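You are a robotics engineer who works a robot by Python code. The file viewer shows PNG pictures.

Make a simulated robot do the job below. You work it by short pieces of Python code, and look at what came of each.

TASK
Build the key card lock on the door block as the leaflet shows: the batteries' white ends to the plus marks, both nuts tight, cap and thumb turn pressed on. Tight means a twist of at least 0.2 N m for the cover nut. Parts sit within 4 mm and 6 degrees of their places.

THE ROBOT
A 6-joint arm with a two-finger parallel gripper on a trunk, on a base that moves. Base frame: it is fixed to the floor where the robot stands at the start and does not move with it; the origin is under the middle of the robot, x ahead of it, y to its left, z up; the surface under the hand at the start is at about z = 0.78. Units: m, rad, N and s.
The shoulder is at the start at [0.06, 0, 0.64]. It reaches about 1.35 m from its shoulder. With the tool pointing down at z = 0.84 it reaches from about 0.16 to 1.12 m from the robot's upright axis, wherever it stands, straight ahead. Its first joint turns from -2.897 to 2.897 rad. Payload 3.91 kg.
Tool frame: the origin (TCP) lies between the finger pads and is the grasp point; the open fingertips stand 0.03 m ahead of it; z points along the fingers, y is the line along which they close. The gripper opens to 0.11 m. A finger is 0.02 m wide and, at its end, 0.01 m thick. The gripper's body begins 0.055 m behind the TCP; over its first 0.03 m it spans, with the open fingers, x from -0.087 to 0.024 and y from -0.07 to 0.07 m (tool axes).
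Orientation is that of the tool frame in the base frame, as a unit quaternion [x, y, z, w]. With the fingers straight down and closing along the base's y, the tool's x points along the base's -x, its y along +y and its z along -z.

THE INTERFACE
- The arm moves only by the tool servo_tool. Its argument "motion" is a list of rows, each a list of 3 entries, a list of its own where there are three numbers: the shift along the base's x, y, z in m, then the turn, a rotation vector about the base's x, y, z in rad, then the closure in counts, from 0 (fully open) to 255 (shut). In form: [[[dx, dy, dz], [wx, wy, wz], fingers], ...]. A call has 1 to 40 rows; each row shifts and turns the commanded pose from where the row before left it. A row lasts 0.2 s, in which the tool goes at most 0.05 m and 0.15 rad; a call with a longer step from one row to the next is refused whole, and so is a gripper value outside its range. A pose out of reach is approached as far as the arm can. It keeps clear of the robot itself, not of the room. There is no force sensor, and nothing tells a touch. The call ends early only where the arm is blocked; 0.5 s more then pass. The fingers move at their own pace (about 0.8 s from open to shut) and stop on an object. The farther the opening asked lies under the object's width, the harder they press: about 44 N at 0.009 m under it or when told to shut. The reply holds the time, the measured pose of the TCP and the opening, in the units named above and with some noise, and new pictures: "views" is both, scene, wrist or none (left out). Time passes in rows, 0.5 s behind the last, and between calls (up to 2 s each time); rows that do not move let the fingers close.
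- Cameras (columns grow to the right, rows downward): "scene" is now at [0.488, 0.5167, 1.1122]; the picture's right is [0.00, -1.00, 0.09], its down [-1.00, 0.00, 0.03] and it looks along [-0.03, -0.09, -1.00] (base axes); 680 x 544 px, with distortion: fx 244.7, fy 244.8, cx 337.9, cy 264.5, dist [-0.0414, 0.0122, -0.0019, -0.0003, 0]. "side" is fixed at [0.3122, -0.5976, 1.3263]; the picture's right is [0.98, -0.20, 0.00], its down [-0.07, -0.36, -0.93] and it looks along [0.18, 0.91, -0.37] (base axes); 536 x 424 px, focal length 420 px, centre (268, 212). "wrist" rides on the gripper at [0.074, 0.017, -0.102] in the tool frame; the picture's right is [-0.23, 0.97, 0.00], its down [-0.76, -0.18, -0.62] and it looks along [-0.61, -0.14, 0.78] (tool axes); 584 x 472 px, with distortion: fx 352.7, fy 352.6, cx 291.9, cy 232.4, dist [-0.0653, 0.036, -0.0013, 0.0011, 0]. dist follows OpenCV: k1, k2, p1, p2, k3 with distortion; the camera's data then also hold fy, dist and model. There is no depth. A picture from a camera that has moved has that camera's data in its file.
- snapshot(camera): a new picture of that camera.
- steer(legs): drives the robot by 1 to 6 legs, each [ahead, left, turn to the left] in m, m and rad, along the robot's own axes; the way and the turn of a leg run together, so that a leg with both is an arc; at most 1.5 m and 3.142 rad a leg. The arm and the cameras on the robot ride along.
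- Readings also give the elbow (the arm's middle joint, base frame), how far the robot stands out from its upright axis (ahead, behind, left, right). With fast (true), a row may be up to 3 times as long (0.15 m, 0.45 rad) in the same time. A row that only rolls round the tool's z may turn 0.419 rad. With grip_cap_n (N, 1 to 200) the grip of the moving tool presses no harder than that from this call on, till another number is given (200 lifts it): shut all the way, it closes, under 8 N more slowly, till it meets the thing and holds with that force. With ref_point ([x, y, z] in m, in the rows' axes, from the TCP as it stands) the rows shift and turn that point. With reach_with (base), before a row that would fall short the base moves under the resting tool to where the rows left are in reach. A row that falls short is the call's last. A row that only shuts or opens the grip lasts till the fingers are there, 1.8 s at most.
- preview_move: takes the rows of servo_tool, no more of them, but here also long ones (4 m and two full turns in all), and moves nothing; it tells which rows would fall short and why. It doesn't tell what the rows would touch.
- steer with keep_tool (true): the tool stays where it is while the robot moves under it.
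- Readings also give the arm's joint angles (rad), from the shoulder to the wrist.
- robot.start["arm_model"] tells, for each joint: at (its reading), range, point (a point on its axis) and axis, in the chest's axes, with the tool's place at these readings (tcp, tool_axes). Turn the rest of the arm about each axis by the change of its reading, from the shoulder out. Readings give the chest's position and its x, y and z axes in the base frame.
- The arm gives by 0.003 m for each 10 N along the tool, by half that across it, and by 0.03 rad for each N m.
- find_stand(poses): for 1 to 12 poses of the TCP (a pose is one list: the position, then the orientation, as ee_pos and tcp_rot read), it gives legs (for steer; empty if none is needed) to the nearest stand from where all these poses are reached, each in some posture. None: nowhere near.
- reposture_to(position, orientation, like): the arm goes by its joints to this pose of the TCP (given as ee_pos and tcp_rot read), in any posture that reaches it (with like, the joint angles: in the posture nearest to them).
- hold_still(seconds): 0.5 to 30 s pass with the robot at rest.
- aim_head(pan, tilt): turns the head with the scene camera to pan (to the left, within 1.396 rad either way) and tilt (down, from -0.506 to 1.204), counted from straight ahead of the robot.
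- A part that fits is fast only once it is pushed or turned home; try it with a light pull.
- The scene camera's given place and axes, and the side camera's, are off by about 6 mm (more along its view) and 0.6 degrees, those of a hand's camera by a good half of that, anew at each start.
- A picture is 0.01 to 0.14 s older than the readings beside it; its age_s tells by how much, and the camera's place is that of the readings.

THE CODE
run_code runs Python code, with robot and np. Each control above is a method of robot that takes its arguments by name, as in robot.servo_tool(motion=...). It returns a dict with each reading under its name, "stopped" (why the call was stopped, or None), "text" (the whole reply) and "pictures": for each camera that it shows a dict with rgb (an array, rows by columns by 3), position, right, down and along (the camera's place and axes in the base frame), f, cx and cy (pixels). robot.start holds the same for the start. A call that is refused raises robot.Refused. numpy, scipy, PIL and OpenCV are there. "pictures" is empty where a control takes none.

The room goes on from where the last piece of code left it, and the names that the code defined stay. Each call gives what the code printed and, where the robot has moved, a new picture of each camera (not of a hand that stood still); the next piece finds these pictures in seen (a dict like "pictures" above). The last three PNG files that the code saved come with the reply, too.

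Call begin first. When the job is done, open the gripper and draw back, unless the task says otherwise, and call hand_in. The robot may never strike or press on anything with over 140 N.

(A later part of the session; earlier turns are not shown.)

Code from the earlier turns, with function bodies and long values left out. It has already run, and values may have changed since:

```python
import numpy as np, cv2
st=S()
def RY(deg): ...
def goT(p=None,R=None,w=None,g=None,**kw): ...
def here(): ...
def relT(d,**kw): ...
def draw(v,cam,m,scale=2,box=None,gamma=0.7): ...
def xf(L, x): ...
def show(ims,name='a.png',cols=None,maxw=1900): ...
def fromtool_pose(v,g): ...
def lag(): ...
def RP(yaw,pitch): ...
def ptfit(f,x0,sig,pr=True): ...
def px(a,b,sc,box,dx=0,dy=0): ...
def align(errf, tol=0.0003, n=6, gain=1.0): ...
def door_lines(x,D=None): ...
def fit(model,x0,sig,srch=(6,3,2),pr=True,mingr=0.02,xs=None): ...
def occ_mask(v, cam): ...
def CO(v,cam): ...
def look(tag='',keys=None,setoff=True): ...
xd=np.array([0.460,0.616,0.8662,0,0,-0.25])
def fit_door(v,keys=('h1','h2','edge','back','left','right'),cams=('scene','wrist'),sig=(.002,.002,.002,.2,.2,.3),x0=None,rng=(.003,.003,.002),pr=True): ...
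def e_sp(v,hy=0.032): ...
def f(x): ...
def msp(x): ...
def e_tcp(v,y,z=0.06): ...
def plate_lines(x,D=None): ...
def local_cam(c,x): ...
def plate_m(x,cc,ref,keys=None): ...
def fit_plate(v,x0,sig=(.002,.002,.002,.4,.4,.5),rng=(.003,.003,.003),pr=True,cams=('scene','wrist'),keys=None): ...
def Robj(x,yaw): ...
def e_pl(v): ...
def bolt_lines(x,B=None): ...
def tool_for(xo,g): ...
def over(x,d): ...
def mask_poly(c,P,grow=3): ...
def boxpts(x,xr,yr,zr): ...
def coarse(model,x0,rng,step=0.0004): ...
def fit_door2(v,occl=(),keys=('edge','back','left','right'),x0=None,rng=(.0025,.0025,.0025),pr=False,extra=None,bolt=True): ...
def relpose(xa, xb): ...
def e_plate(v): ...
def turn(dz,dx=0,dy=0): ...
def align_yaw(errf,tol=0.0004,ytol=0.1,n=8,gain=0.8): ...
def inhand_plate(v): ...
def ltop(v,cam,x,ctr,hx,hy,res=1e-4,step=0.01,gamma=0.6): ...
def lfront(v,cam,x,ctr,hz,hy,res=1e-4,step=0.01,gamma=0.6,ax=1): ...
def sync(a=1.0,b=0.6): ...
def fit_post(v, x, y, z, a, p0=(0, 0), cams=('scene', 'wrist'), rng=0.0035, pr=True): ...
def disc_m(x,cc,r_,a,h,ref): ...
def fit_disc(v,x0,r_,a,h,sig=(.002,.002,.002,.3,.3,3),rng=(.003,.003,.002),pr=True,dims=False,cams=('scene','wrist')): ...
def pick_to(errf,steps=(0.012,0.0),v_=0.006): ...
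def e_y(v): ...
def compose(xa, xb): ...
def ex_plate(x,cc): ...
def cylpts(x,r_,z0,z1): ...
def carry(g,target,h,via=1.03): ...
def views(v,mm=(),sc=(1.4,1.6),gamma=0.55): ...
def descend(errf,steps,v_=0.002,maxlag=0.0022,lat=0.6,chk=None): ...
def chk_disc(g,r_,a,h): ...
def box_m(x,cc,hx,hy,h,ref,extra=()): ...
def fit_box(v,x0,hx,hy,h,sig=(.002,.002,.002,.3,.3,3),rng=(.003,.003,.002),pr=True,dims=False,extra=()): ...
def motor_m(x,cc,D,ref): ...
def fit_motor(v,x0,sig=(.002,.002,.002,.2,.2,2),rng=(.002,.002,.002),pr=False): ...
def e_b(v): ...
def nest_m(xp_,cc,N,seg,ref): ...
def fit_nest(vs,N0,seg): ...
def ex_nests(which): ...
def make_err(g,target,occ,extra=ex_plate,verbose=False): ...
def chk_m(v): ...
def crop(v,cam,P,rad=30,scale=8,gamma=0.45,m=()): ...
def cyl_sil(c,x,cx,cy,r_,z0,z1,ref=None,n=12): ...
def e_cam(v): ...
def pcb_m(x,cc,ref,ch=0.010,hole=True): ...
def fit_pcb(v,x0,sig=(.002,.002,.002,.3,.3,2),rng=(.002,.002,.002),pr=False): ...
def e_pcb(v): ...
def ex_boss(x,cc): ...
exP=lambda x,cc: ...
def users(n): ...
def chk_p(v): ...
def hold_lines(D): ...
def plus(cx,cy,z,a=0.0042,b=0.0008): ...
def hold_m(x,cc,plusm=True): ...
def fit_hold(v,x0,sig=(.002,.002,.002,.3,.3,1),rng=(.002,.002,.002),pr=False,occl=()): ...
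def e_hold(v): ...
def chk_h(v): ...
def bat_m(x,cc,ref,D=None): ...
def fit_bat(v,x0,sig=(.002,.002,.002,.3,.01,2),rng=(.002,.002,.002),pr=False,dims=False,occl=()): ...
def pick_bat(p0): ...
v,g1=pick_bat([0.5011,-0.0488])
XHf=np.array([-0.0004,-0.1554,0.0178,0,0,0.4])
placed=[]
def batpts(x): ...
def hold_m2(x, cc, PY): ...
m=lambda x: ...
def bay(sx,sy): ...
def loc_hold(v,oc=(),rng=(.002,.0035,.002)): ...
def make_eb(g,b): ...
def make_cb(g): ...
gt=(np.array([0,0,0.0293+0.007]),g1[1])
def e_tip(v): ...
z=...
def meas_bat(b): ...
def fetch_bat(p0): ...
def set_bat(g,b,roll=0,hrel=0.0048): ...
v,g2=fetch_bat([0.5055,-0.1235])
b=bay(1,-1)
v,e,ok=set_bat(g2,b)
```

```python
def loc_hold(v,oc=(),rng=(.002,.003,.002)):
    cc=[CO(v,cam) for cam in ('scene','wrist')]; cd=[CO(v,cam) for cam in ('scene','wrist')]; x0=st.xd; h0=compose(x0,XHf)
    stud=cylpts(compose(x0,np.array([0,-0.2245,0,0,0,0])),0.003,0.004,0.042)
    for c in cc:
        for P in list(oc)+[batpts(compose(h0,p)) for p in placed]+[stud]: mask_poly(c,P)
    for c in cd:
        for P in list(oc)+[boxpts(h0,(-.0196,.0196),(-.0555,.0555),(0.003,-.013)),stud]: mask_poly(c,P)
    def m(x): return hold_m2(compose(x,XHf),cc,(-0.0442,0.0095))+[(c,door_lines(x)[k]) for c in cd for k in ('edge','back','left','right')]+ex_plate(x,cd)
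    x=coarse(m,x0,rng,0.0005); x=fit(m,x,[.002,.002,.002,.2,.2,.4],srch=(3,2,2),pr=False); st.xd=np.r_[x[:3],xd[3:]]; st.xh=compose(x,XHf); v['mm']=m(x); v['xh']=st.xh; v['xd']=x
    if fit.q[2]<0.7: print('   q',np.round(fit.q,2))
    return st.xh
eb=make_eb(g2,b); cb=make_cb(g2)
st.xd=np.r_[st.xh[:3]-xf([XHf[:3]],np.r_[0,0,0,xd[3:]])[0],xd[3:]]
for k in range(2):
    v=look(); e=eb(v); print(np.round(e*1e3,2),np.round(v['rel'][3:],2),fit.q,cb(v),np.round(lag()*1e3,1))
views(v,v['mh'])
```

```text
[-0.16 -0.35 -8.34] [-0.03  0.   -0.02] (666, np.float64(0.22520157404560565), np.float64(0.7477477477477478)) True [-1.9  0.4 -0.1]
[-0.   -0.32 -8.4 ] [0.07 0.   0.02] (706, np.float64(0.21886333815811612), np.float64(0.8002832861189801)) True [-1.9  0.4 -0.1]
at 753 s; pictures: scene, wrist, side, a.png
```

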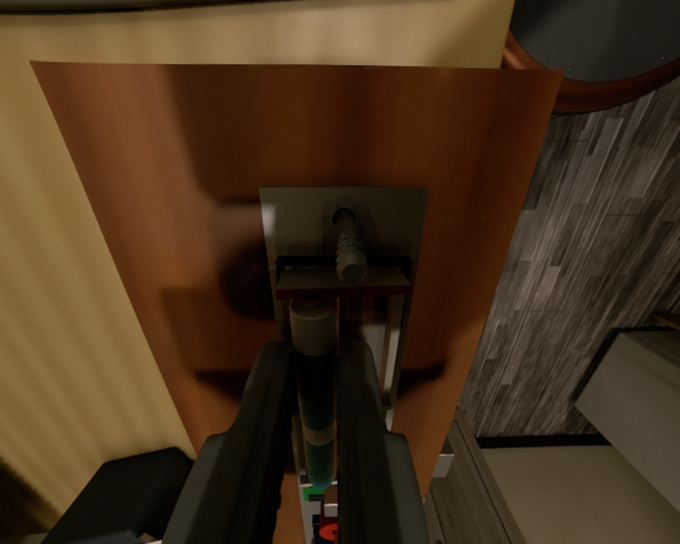

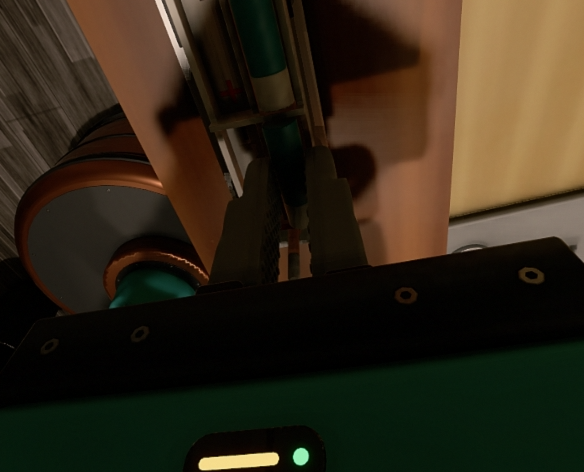

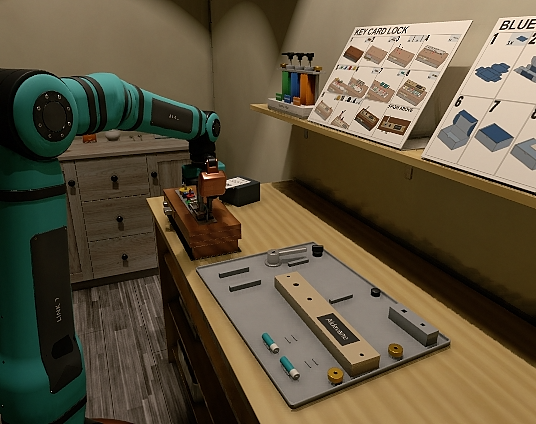

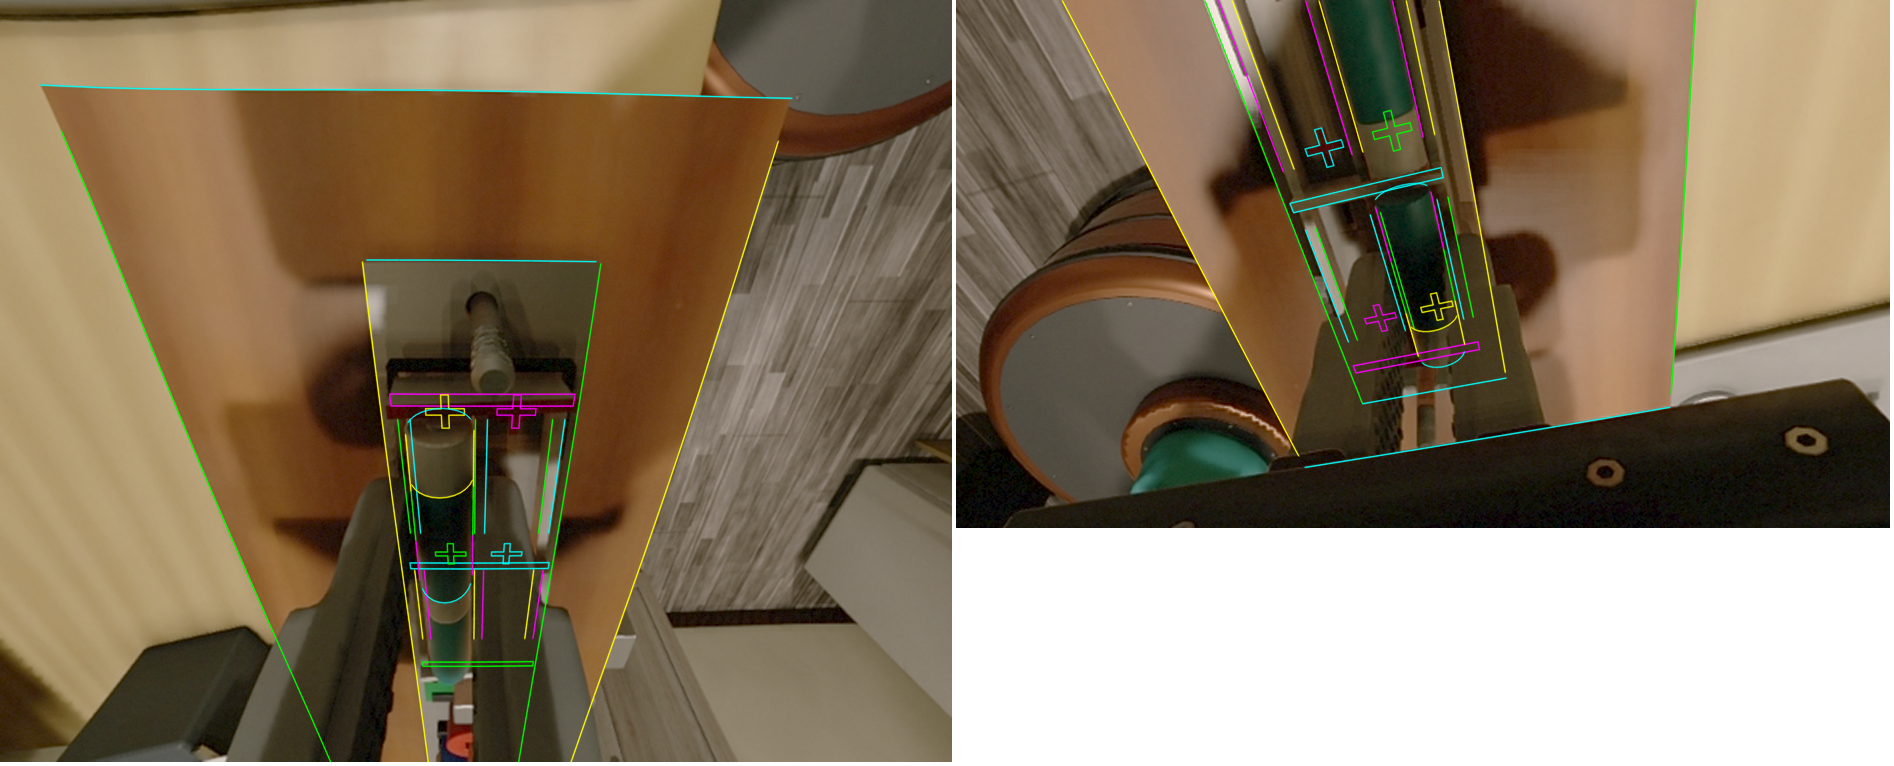

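```python
def free_hold(v,oc=(),pr=True):
    x=v['xd']; h0=compose(x,XHf); cc=[CO(v,cam) for cam in ('scene','wrist')]
    stud=cylpts(compose(x,np.array([0,-0.2245,0,0,0,0])),0.003,0.004,0.042)
    for c in cc:
        for P in list(oc)+[batpts(compose(h0,p)) for p in placed]+[stud]: mask_poly(c,P)
    m=lambda x:hold_m2(x,cc,(-0.0442,0.0095)); res=[]
    for rx in (0,-1.5,-3):
        xx=coarse(m,h0+[0,0,0,rx,0,0],(.0015,.002,.004),0.0005); xx=fit(m,xx,[.002,.002,.002,1.5,1.5,.5],srch=(3,2,2),pr=False); res.append((fit.q[0]*fit.q[2],xx))
        if pr: print(np.round(relpose(xx,h0)*[1e3,1e3,1e3,1,1,1],2),np.round(fit.q,2))
    xx=max(res,key=lambda t:t[0])[1]; return xx,m(xx)
xx,m2=free_hold(v,[batpts(v['xo'])])
P=xf([[0.0,-0.04,-0.002]],v['xh'])[0]
show([crop(v,'scene',P,rad=95,scale=5,gamma=0.4),crop(v,'wrist',xf([[0.0,0,-0.002]],v['xh'])[0],rad=115,scale=4,gamma=0.35)],'b.png')
show([draw(v,'scene',m2,8,'auto',0.5),draw(v,'wrist',m2,8,'auto',0.4)])
```

```text
[ 0.04  0.96  3.64 -1.57 -6.07  0.17] [371.     0.25   0.8 ]
[ 0.24  1.23  4.15 -2.81 -5.83  0.59] [362.     0.25   0.78]
[ 1.41  1.57  4.16 -3.06  0.27  0.54] [363.     0.39   0.67]
at 753 s; pictures: b.png, a.png
```

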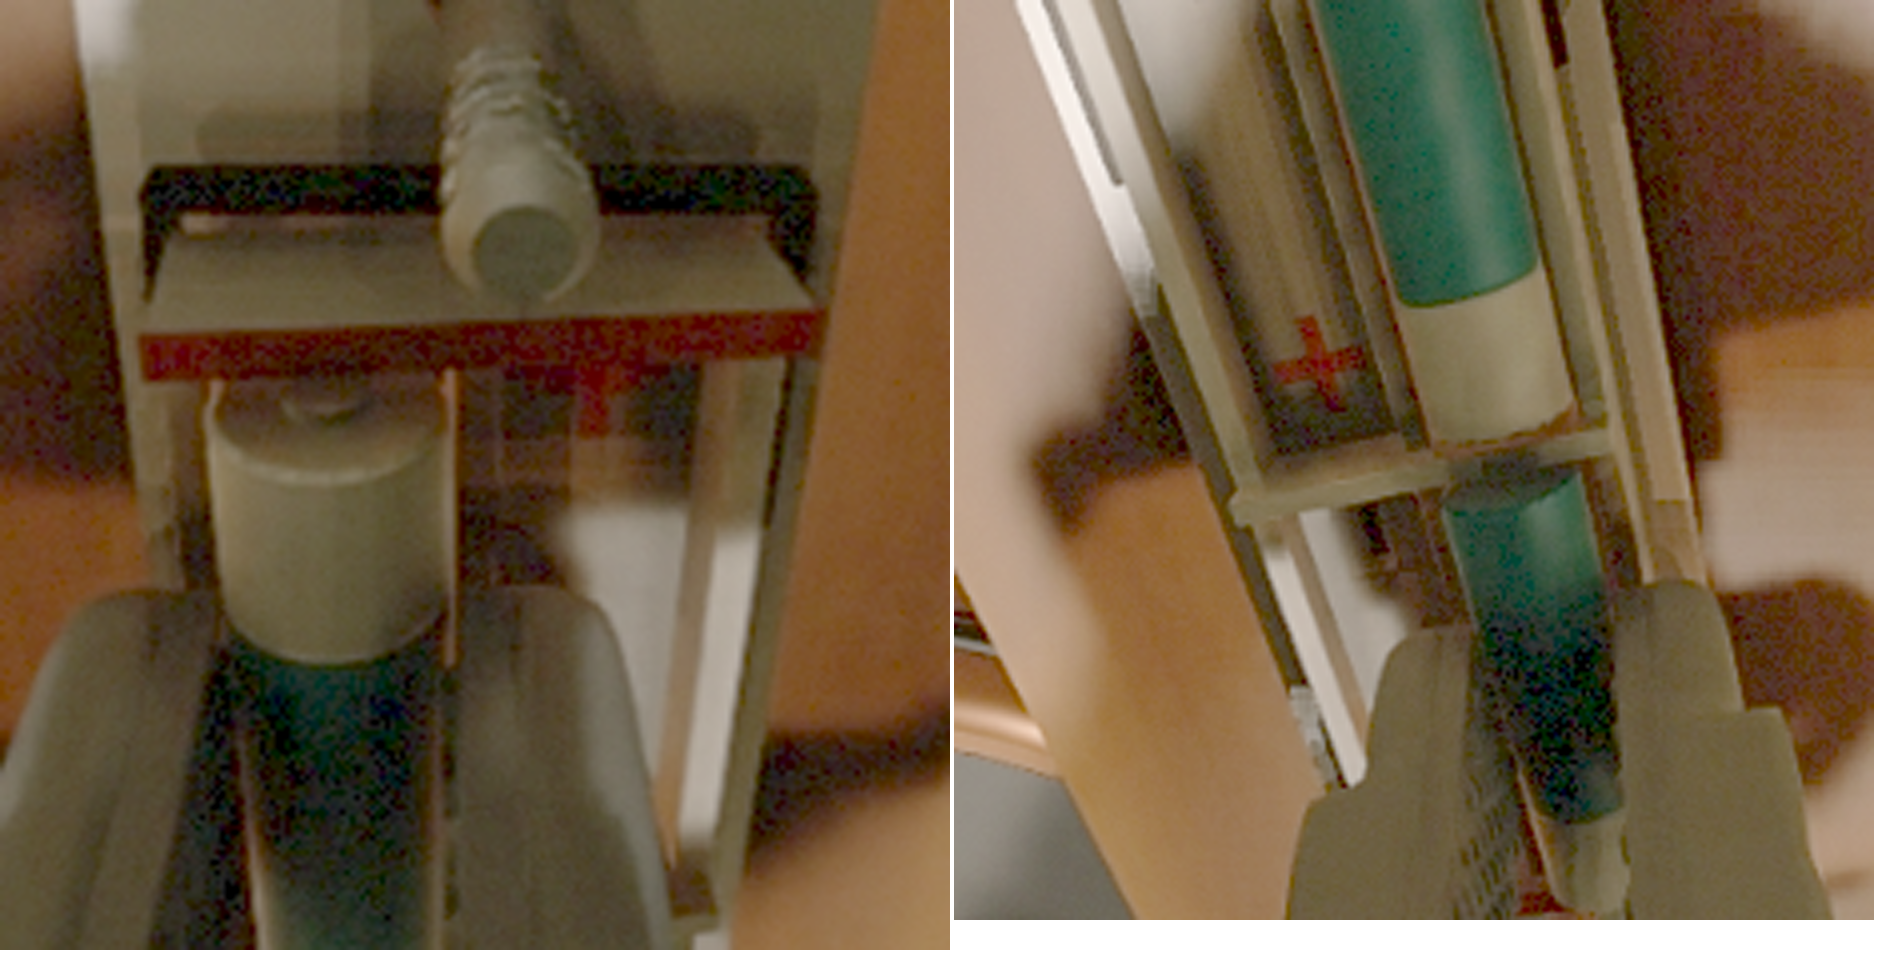

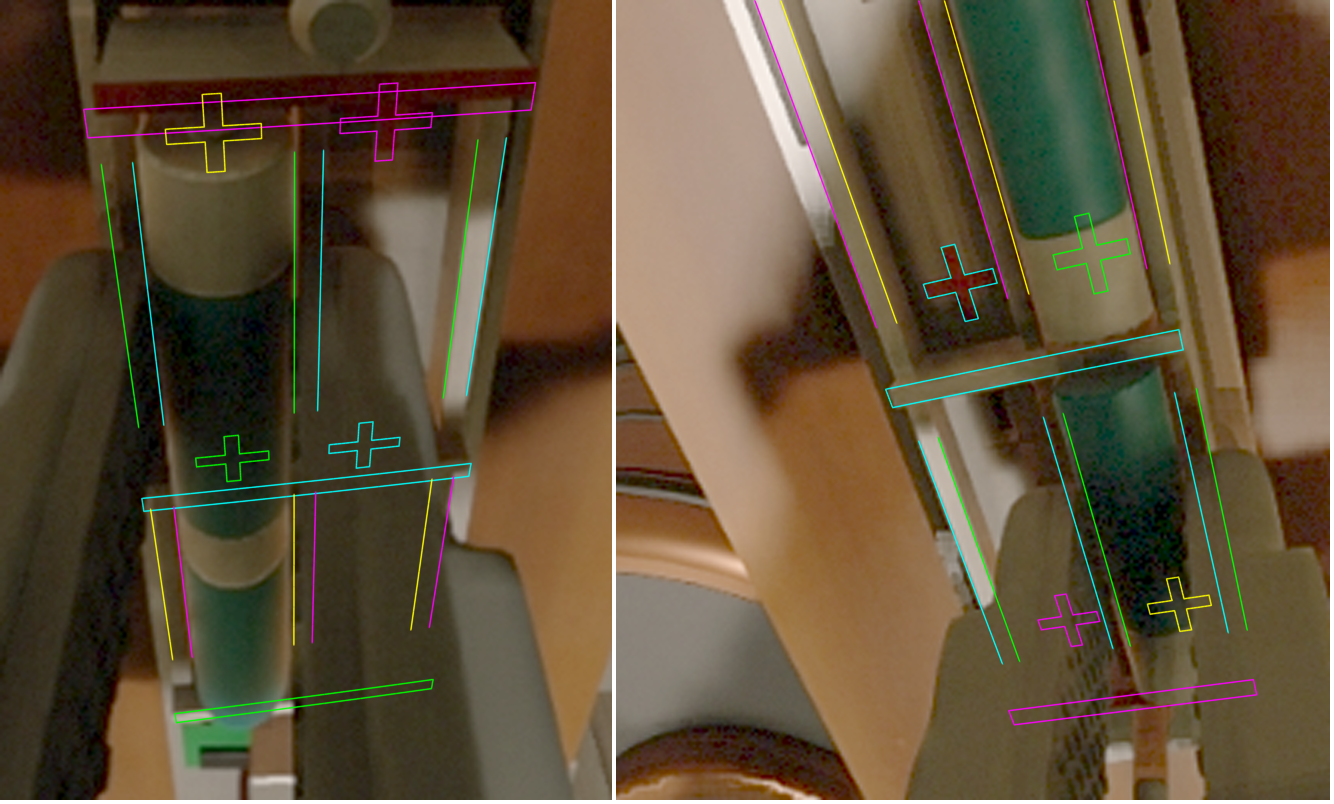

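```python
def loc_door(v,oc=(),rng=(.002,.003,.002)):
    cd=[CO(v,cam) for cam in ('scene','wrist')]; x0=st.xd; h0=compose(x0,XHf)
    stud=cylpts(compose(x0,np.array([0,-0.2245,0,0,0,0])),0.003,0.004,0.042)
    for c in cd:
        for P in list(oc)+[boxpts(h0,(-.0196,.0196),(-.0555,.0555),(0.003,-.013)),stud]: mask_poly(c,P)
    def m(x): return [(c,door_lines(x)[k]) for c in cd for k in ('edge','back','left','right')]+ex_plate(x,cd)
    x=coarse(m,x0,rng,0.0005); x=fit(m,x,[.002,.002,.002,.2,.2,.4],srch=(3,2,2),pr=False); st.xd=np.r_[x[:3],xd[3:]]; v['mm']=m(x); v['xd']=x; v['xh']=compose(x,XHf)
    if fit.q[2]<0.7: print('   q',np.round(fit.q,2))
    return x
def ebd(v):
    v['xo']=xo=fromtool_pose(v,g2); x=loc_door(v,[batpts(xo)]); return compose(v['xh'],b)[:3]-xo[:3]
v=look(); e=ebd(v); print(np.round(e*1e3,2))
for k in range(4):
    relT([e[0]*.4,e[1]*.4,-0.0012],v=0.0006,wait=2,q=True); v=look(); e=ebd(v); xx,m2=free_hold(v,[batpts(v['xo'])],pr=False)
    print(np.round(e*1e3,2),'holder',np.round(relpose(xx,v['xh'])*[1e3,1e3,1e3,1,1,1],2),np.round(lag()*1e3,1))
views(v,m2)
```

```text
[-0.04 -0.33 -8.39]
[ 0.   -0.86 -8.1 ] holder [ 0.06  1.52  3.3  -1.53 -6.43  0.28] [-1.7  3.   0.2]
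[ 0.08 -0.53 -6.45] holder [ 0.89  1.91  3.61 -2.7  -2.69  0.54] [-0.5  1.5  0.2]
[ 0.69 -0.01 -5.33] holder [ 0.02  1.4   2.98 -3.16 -1.63  0.82] [-2.8  0.1  0.7]
[-0.24 -0.46 -4.83] holder [ 0.73  1.87  3.17 -2.55 -2.72  0.54] [-2.7  3.1  0.5]
at 759 s; pictures: scene, wrist, side, a.png
```

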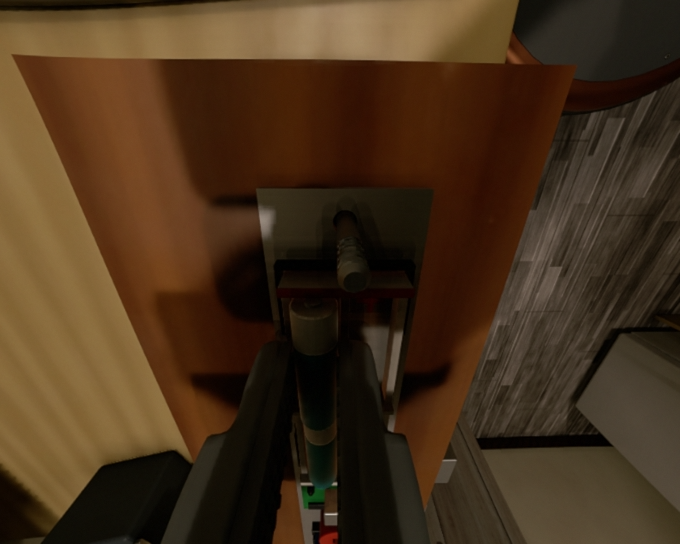

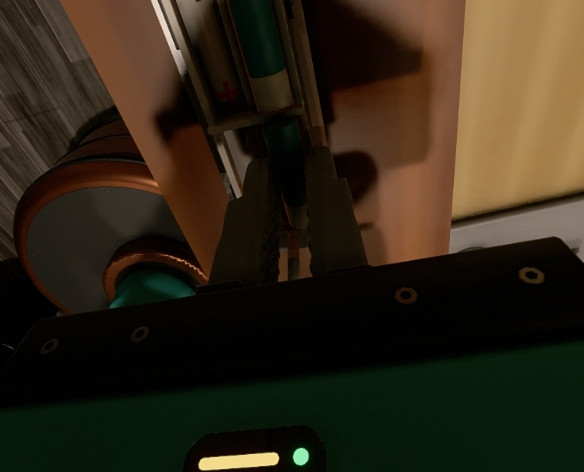

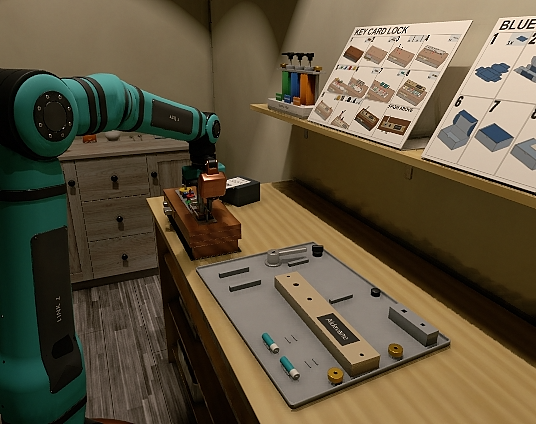

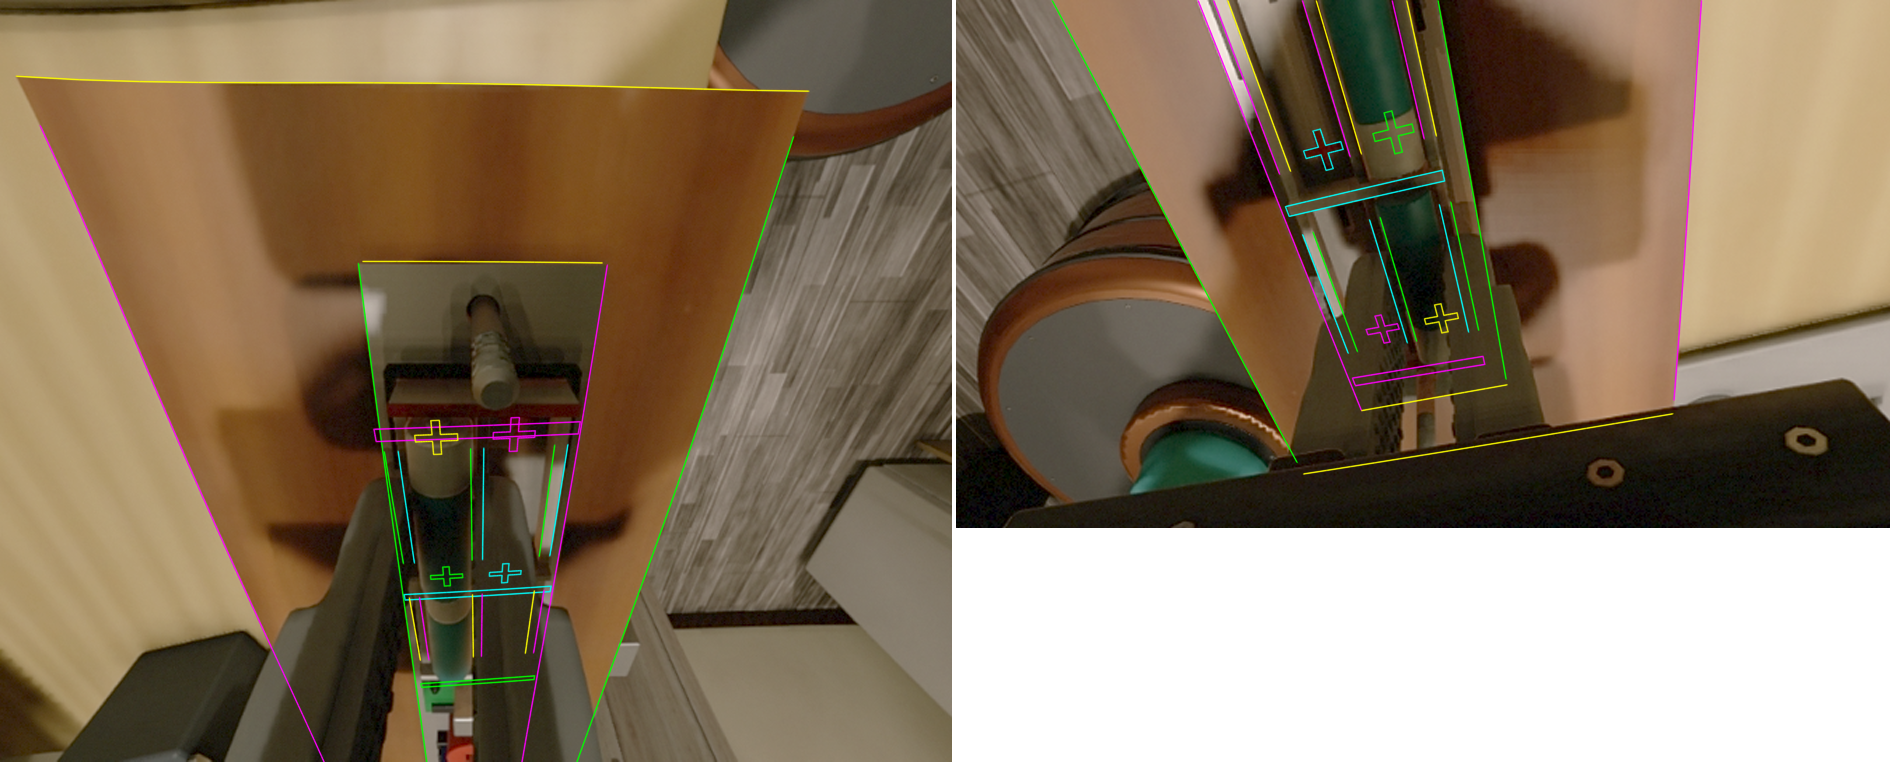

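```python
cc=[CO(v,cam) for cam in ('scene','wrist')]; m2=hold_m2(v['xh'],cc,(-0.0442,0.0095))
P=xf([[0.0,-0.04,-0.002]],v['xh'])[0]
show([crop(v,'scene',P,rad=95,scale=5,gamma=0.4,m=m2),crop(v,'wrist',xf([[0.0,0,-0.002]],v['xh'])[0],rad=115,scale=4,gamma=0.35,m=m2)])
```

```text
at 759 s; pictures: a.png
```

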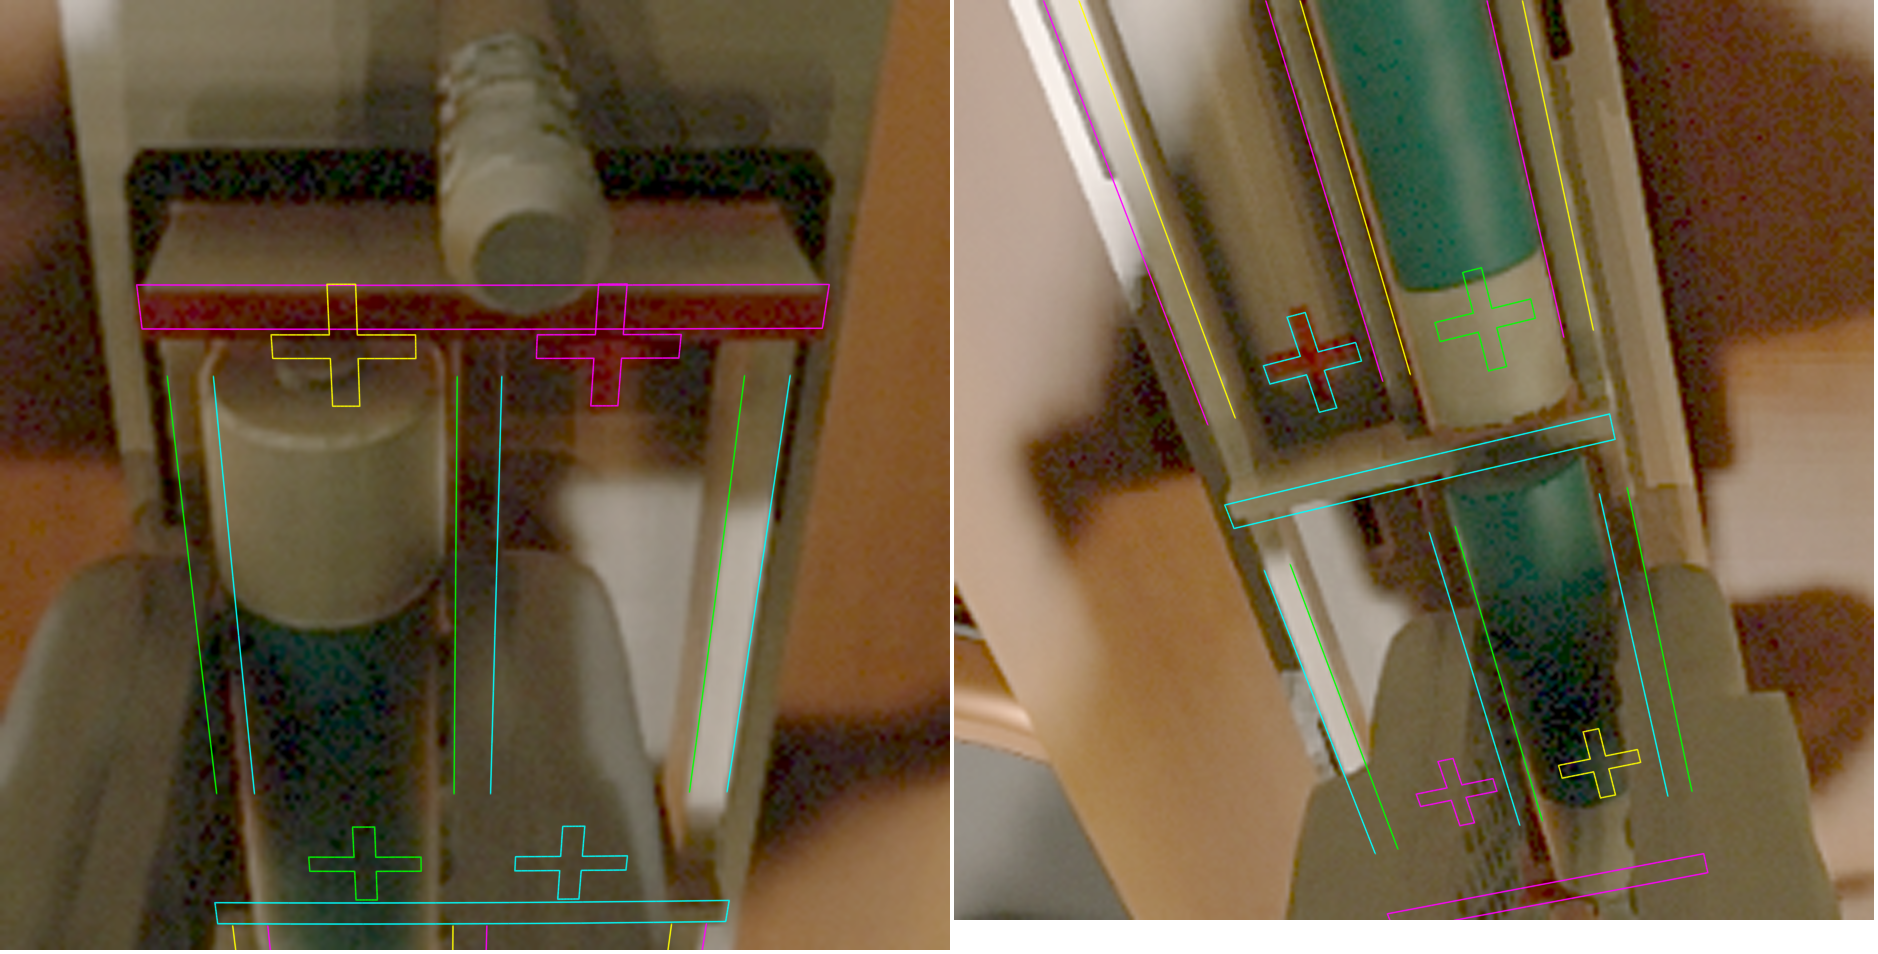

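```python
def press_bat(b,Rg,roll=0):
    relT([0,0,0.016],v=0.004,wait=1,q=True)
    goT(R=RY(-90),g=255,wait=3,grip_cap_n=15,q=True)
    gt=(np.array([0,0,0.0293+0.007]),Rg)
    def e_tip(v):
        xh=loc_hold(v,[batpts(compose(compose(st.xd,XHf),b+[0,0,0.003,0,0,0]))]); return compose(xh,b)[:3]-fromtool_pose(v,gt)[:3]
    v=look(); e=e_tip(v); print(np.round(e*1e3,1)); assert -0.02<e[2]<-0.007 and max(abs(e[:2]))<0.012
    relT([e[0],e[1],0],v=0.004,wait=1,q=True)
    relT([0,0,e[2]+0.007],v=0.003,wait=2,q=True); v=look(); e=e_tip(v); print(np.round(e*1e3,1))
    z=e[2]
    for k in range(8):
        relT([e[0]*.4 if k<1 else 0,e[1]*.4 if k<1 else 0,-0.002],v=0.001,wait=2,q=True); z+=0.002; v=look(); e=e_tip(v)
        print(np.round(e*1e3,2),'compress mm %.1f'%((z-e[2])*1e3))
        if e[2]>-0.001 and z-e[2]>0.004: break
    relT([0,0,0.008],v=0.003,wait=0,q=True)
    relT([0,0,0.025],v=0.008,wait=2,w=0.024,q=True)
    return meas_bat(b)
relT([0,0,-0.0006],v=0.0006,wait=1,q=True)
goT(w=0.019,wait=4)
v,r_=press_bat(b,g2[1]); placed.append(b)
views(v,v['mh'])
```

```text
t 760.5 cmd [470.9 435.3 913.4] meas [469.2 436.3 913.1] deg [-0.16 -0.13 -0.07] w 0.0187
[ -0.7  -0.7 -11. ]
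[-0.2  0.2 -6.8]
[ 0.48  0.66 -5.04] compress mm 0.2
[ 0.64  0.27 -4.09] compress mm 1.2
[ 1.11  0.32 -3.6 ] compress mm 2.8
[ 1.12  0.05 -1.34] compress mm 2.5
[ 0.19 -0.23  0.48] compress mm 2.7
[ 0.26 -0.2   0.69] compress mm 4.5
battery [-0.17  0.8  -0.45 -0.72 -0.    0.96] [375.     0.33   0.71]
at 775 s; pictures: scene, wrist, side, a.png
```

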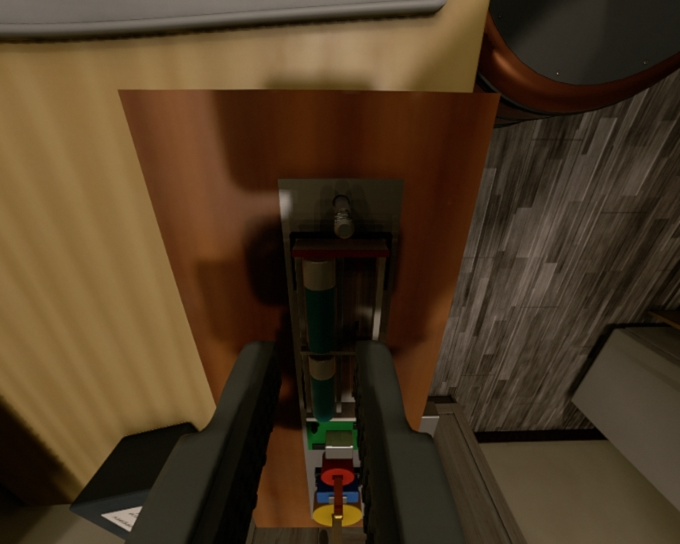

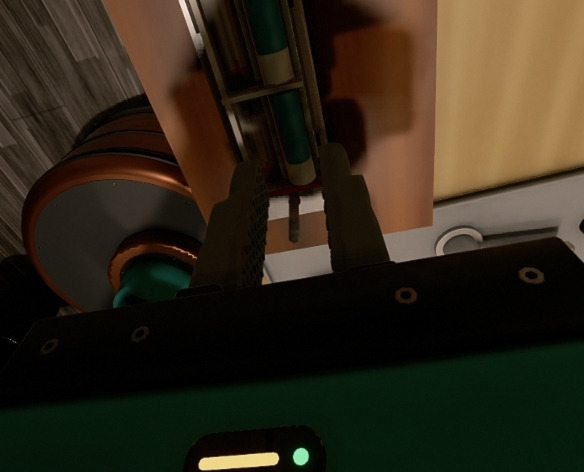

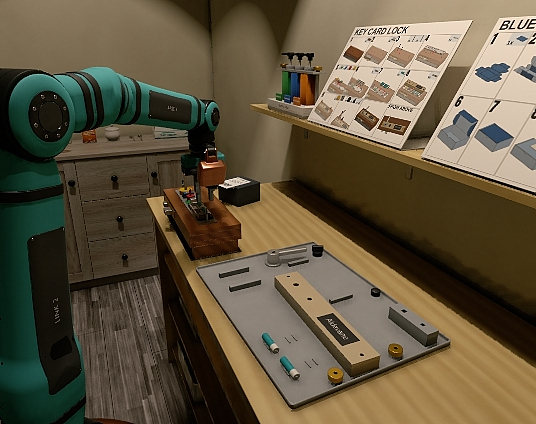

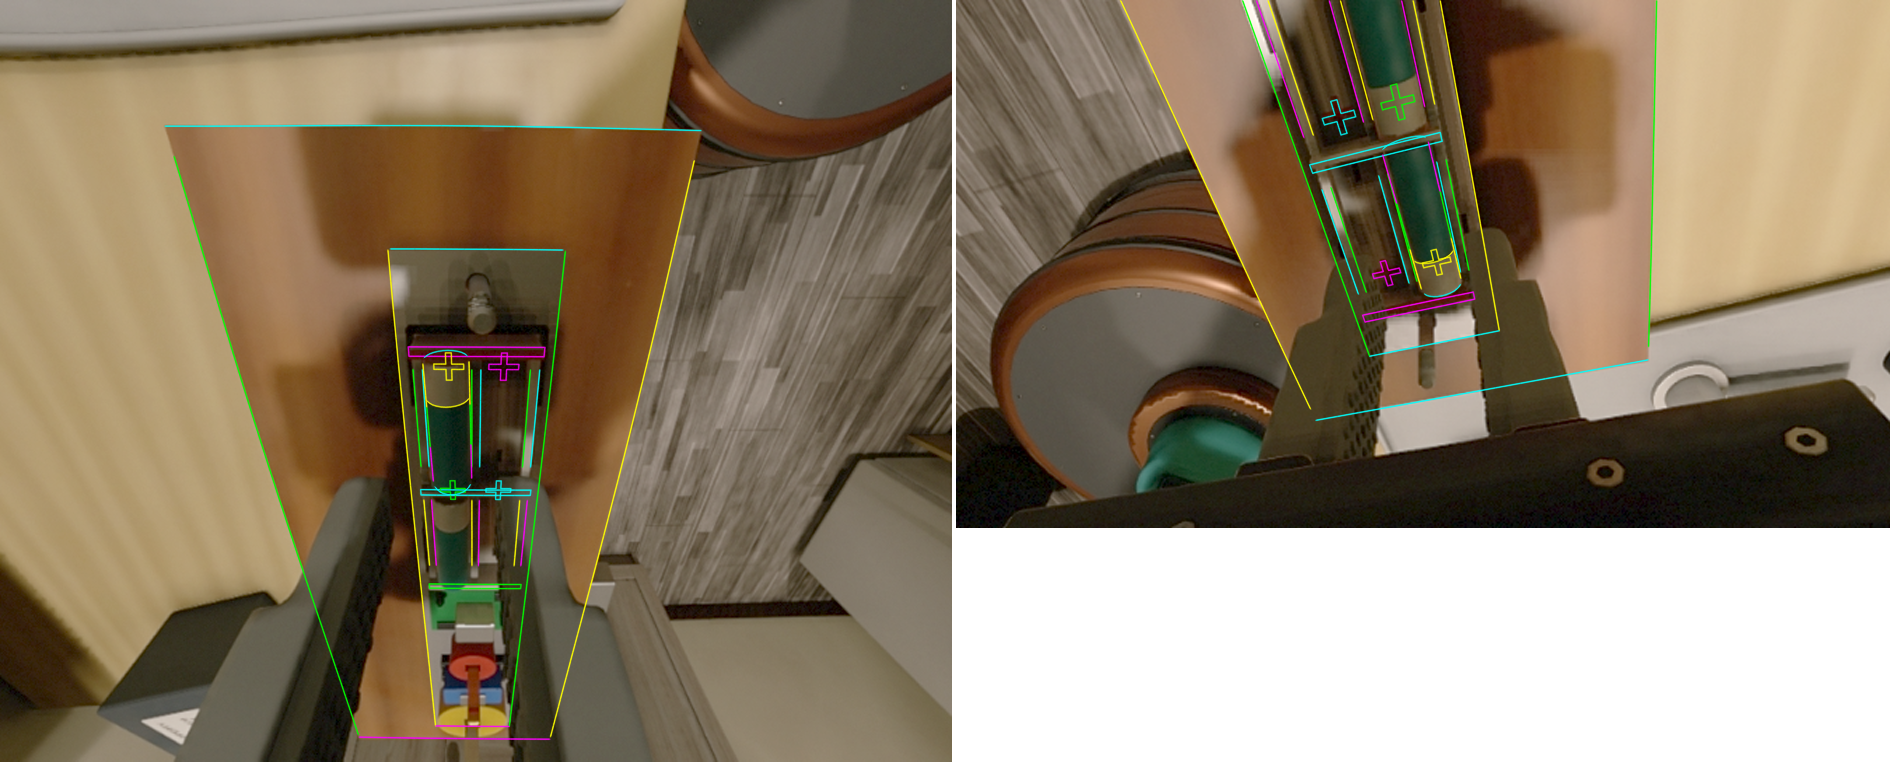

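```python
goT([0.4595,0.470,0.945],w=0.05,v=0.012,wait=3,q=True)
v=look(); x=loc_door(v,rng=(.003,.003,.003)); print(fit.q)
cc=[CO(v,cam) for cam in ('scene','wrist')]; h0=v['xh']
for c in cc:
    for p in placed: mask_poly(c,batpts(compose(h0,p)))
m=lambda x:hold_m2(x,cc,(-0.0442,0.0095)); xx=fit(m,h0,[.001,.001,.001,.5,.5,.5],srch=(3,2,2)); print(np.round(relpose(xx,h0)*[1e3,1e3,1e3,1,1,1],2))
views(v,m(xx))
```

```text
(629, np.float64(0.1393337265738934), np.float64(0.9411764705882353))
fit n 805 med px 0.24 inl 0.85 x [ 0.4626  0.4614  0.8859 -0.1909 -0.5759 -0.2077]
[ 0.46  0.87 -0.07 -0.15 -0.62 -0.2 ]
at 777 s; pictures: scene, wrist, side, a.png
```

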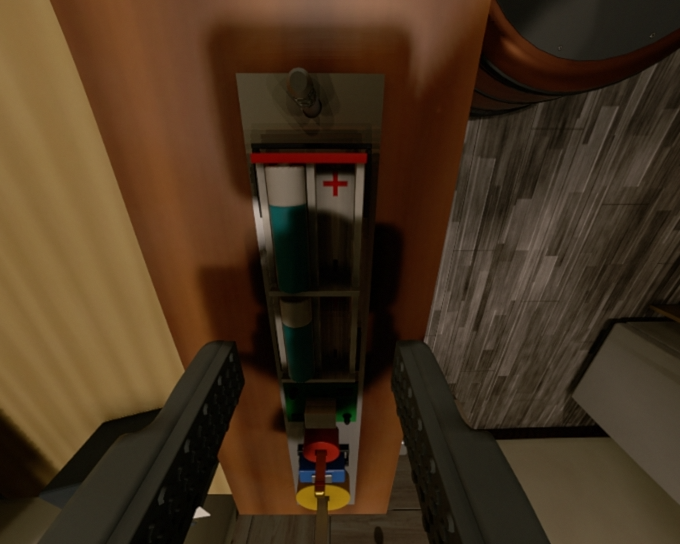

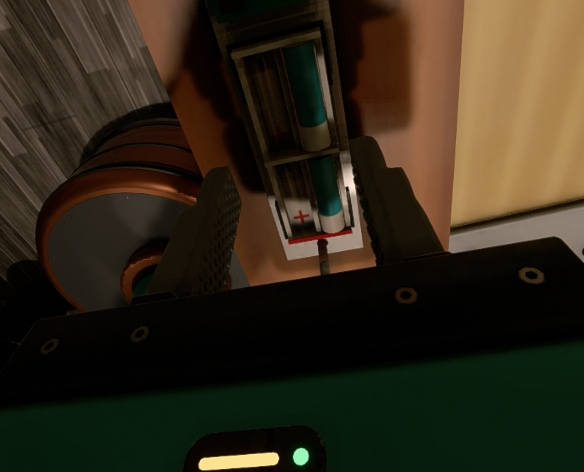

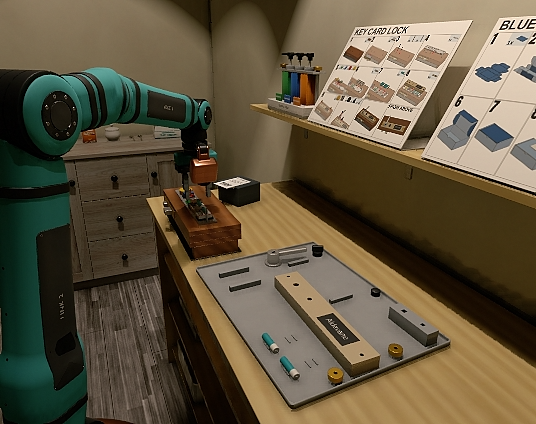

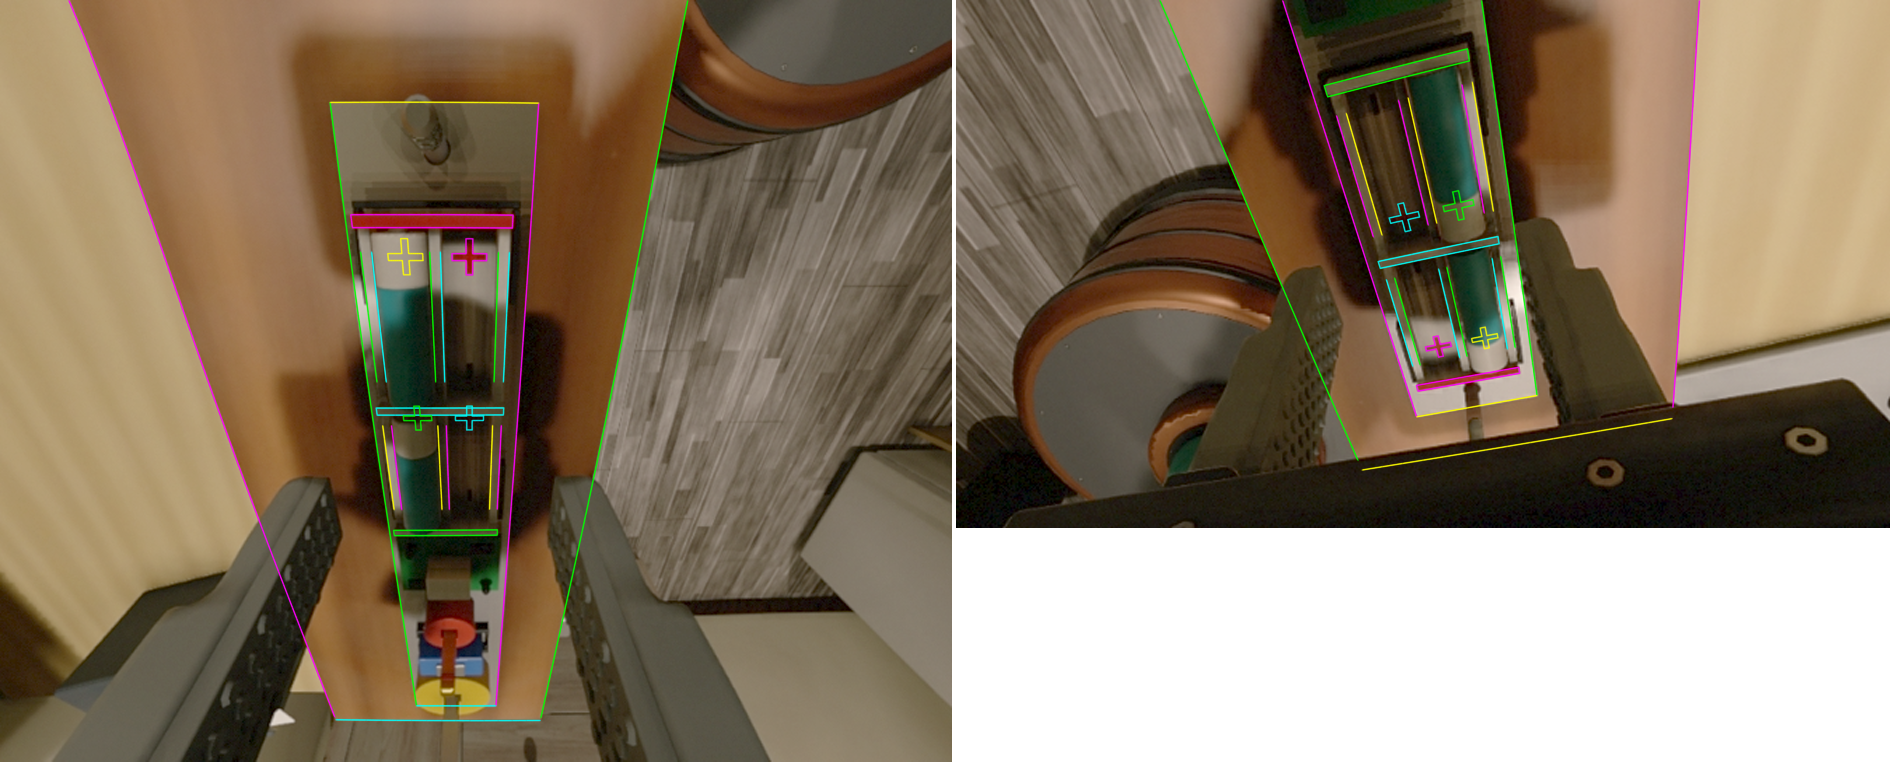

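```python
XHf=XHf+np.array([0.0004,0.0008,0,0,0,-0.2])
def hover_bat(g,b,roll=0):
    carry(g,compose(XHf,b+[0,0,0,0,roll,0]),0.030)
    v=look(); loc_hold(v,[batpts(fromtool_pose(v,g))],rng=(.004,.005,.003))
    eb=make_eb(g,b)
    v,e,ok=align(eb,tol=0.0008,gain=0.7); assert ok
    v,e,ok=descend(eb,[0.008,-e[2]-0.008-0.0145]); assert ok
    v,e,ok=align(eb,tol=0.0004,gain=0.55); print('   rot',np.round(v['rel'][3:],2))
    return v,e,eb
v,g3=fetch_bat([0.4605,-0.126])
b=bay(-1,-1); v,e,eb=hover_bat(g3,b,-14.5)
views(v)
```

```text
err [  0.1   0.8 -30.2]
   err [  0.3  -0.2 -11.8]
   err [-0.4  0.3 -0.6]
   yaw 3.080718809704538
t 790.6 cmd [ 460.9 -125.4  818. ] meas [ 459.6 -126.   818.7] deg [ 0.14 -0.09  0.05] w 0.0131
t 792.7 cmd [ 460.9 -125.4  870. ] meas [ 460.3 -126.9  873. ] deg [ 0.14 -0.09  0.05] w 0.0131
fit n 150 med px 0.18 inl 0.98 x [ 0.4609 -0.1257  0.8429  0.1956  0.      3.0862]
[-0.4   0.   27.07]
t 801.8 cmd [443.4 435.5 936.2] meas [444.5 438.3 939.1] deg [ 0.2   0.12 -0.25] w 0.0131
   err mm [ -0.37   0.14 -29.22]
   down 8.0: err mm [ -0.88   0.22 -20.48] lag -0.8 w 0.0131
   down 6.7: err mm [ -1.09   0.27 -14.81] lag 0.7 w 0.0131
   err mm [ -1.05   0.28 -14.83]
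   err mm [ -0.15  -0.45 -14.33]
   err mm [ -0.16  -0.43 -14.37]
   err mm [ -0.16  -0.43 -14.37]
   err mm [ -0.23  -0.1  -13.9 ]
   rot [0.28 0.   0.  ]
at 810 s; pictures: scene, wrist, side, a.png
```

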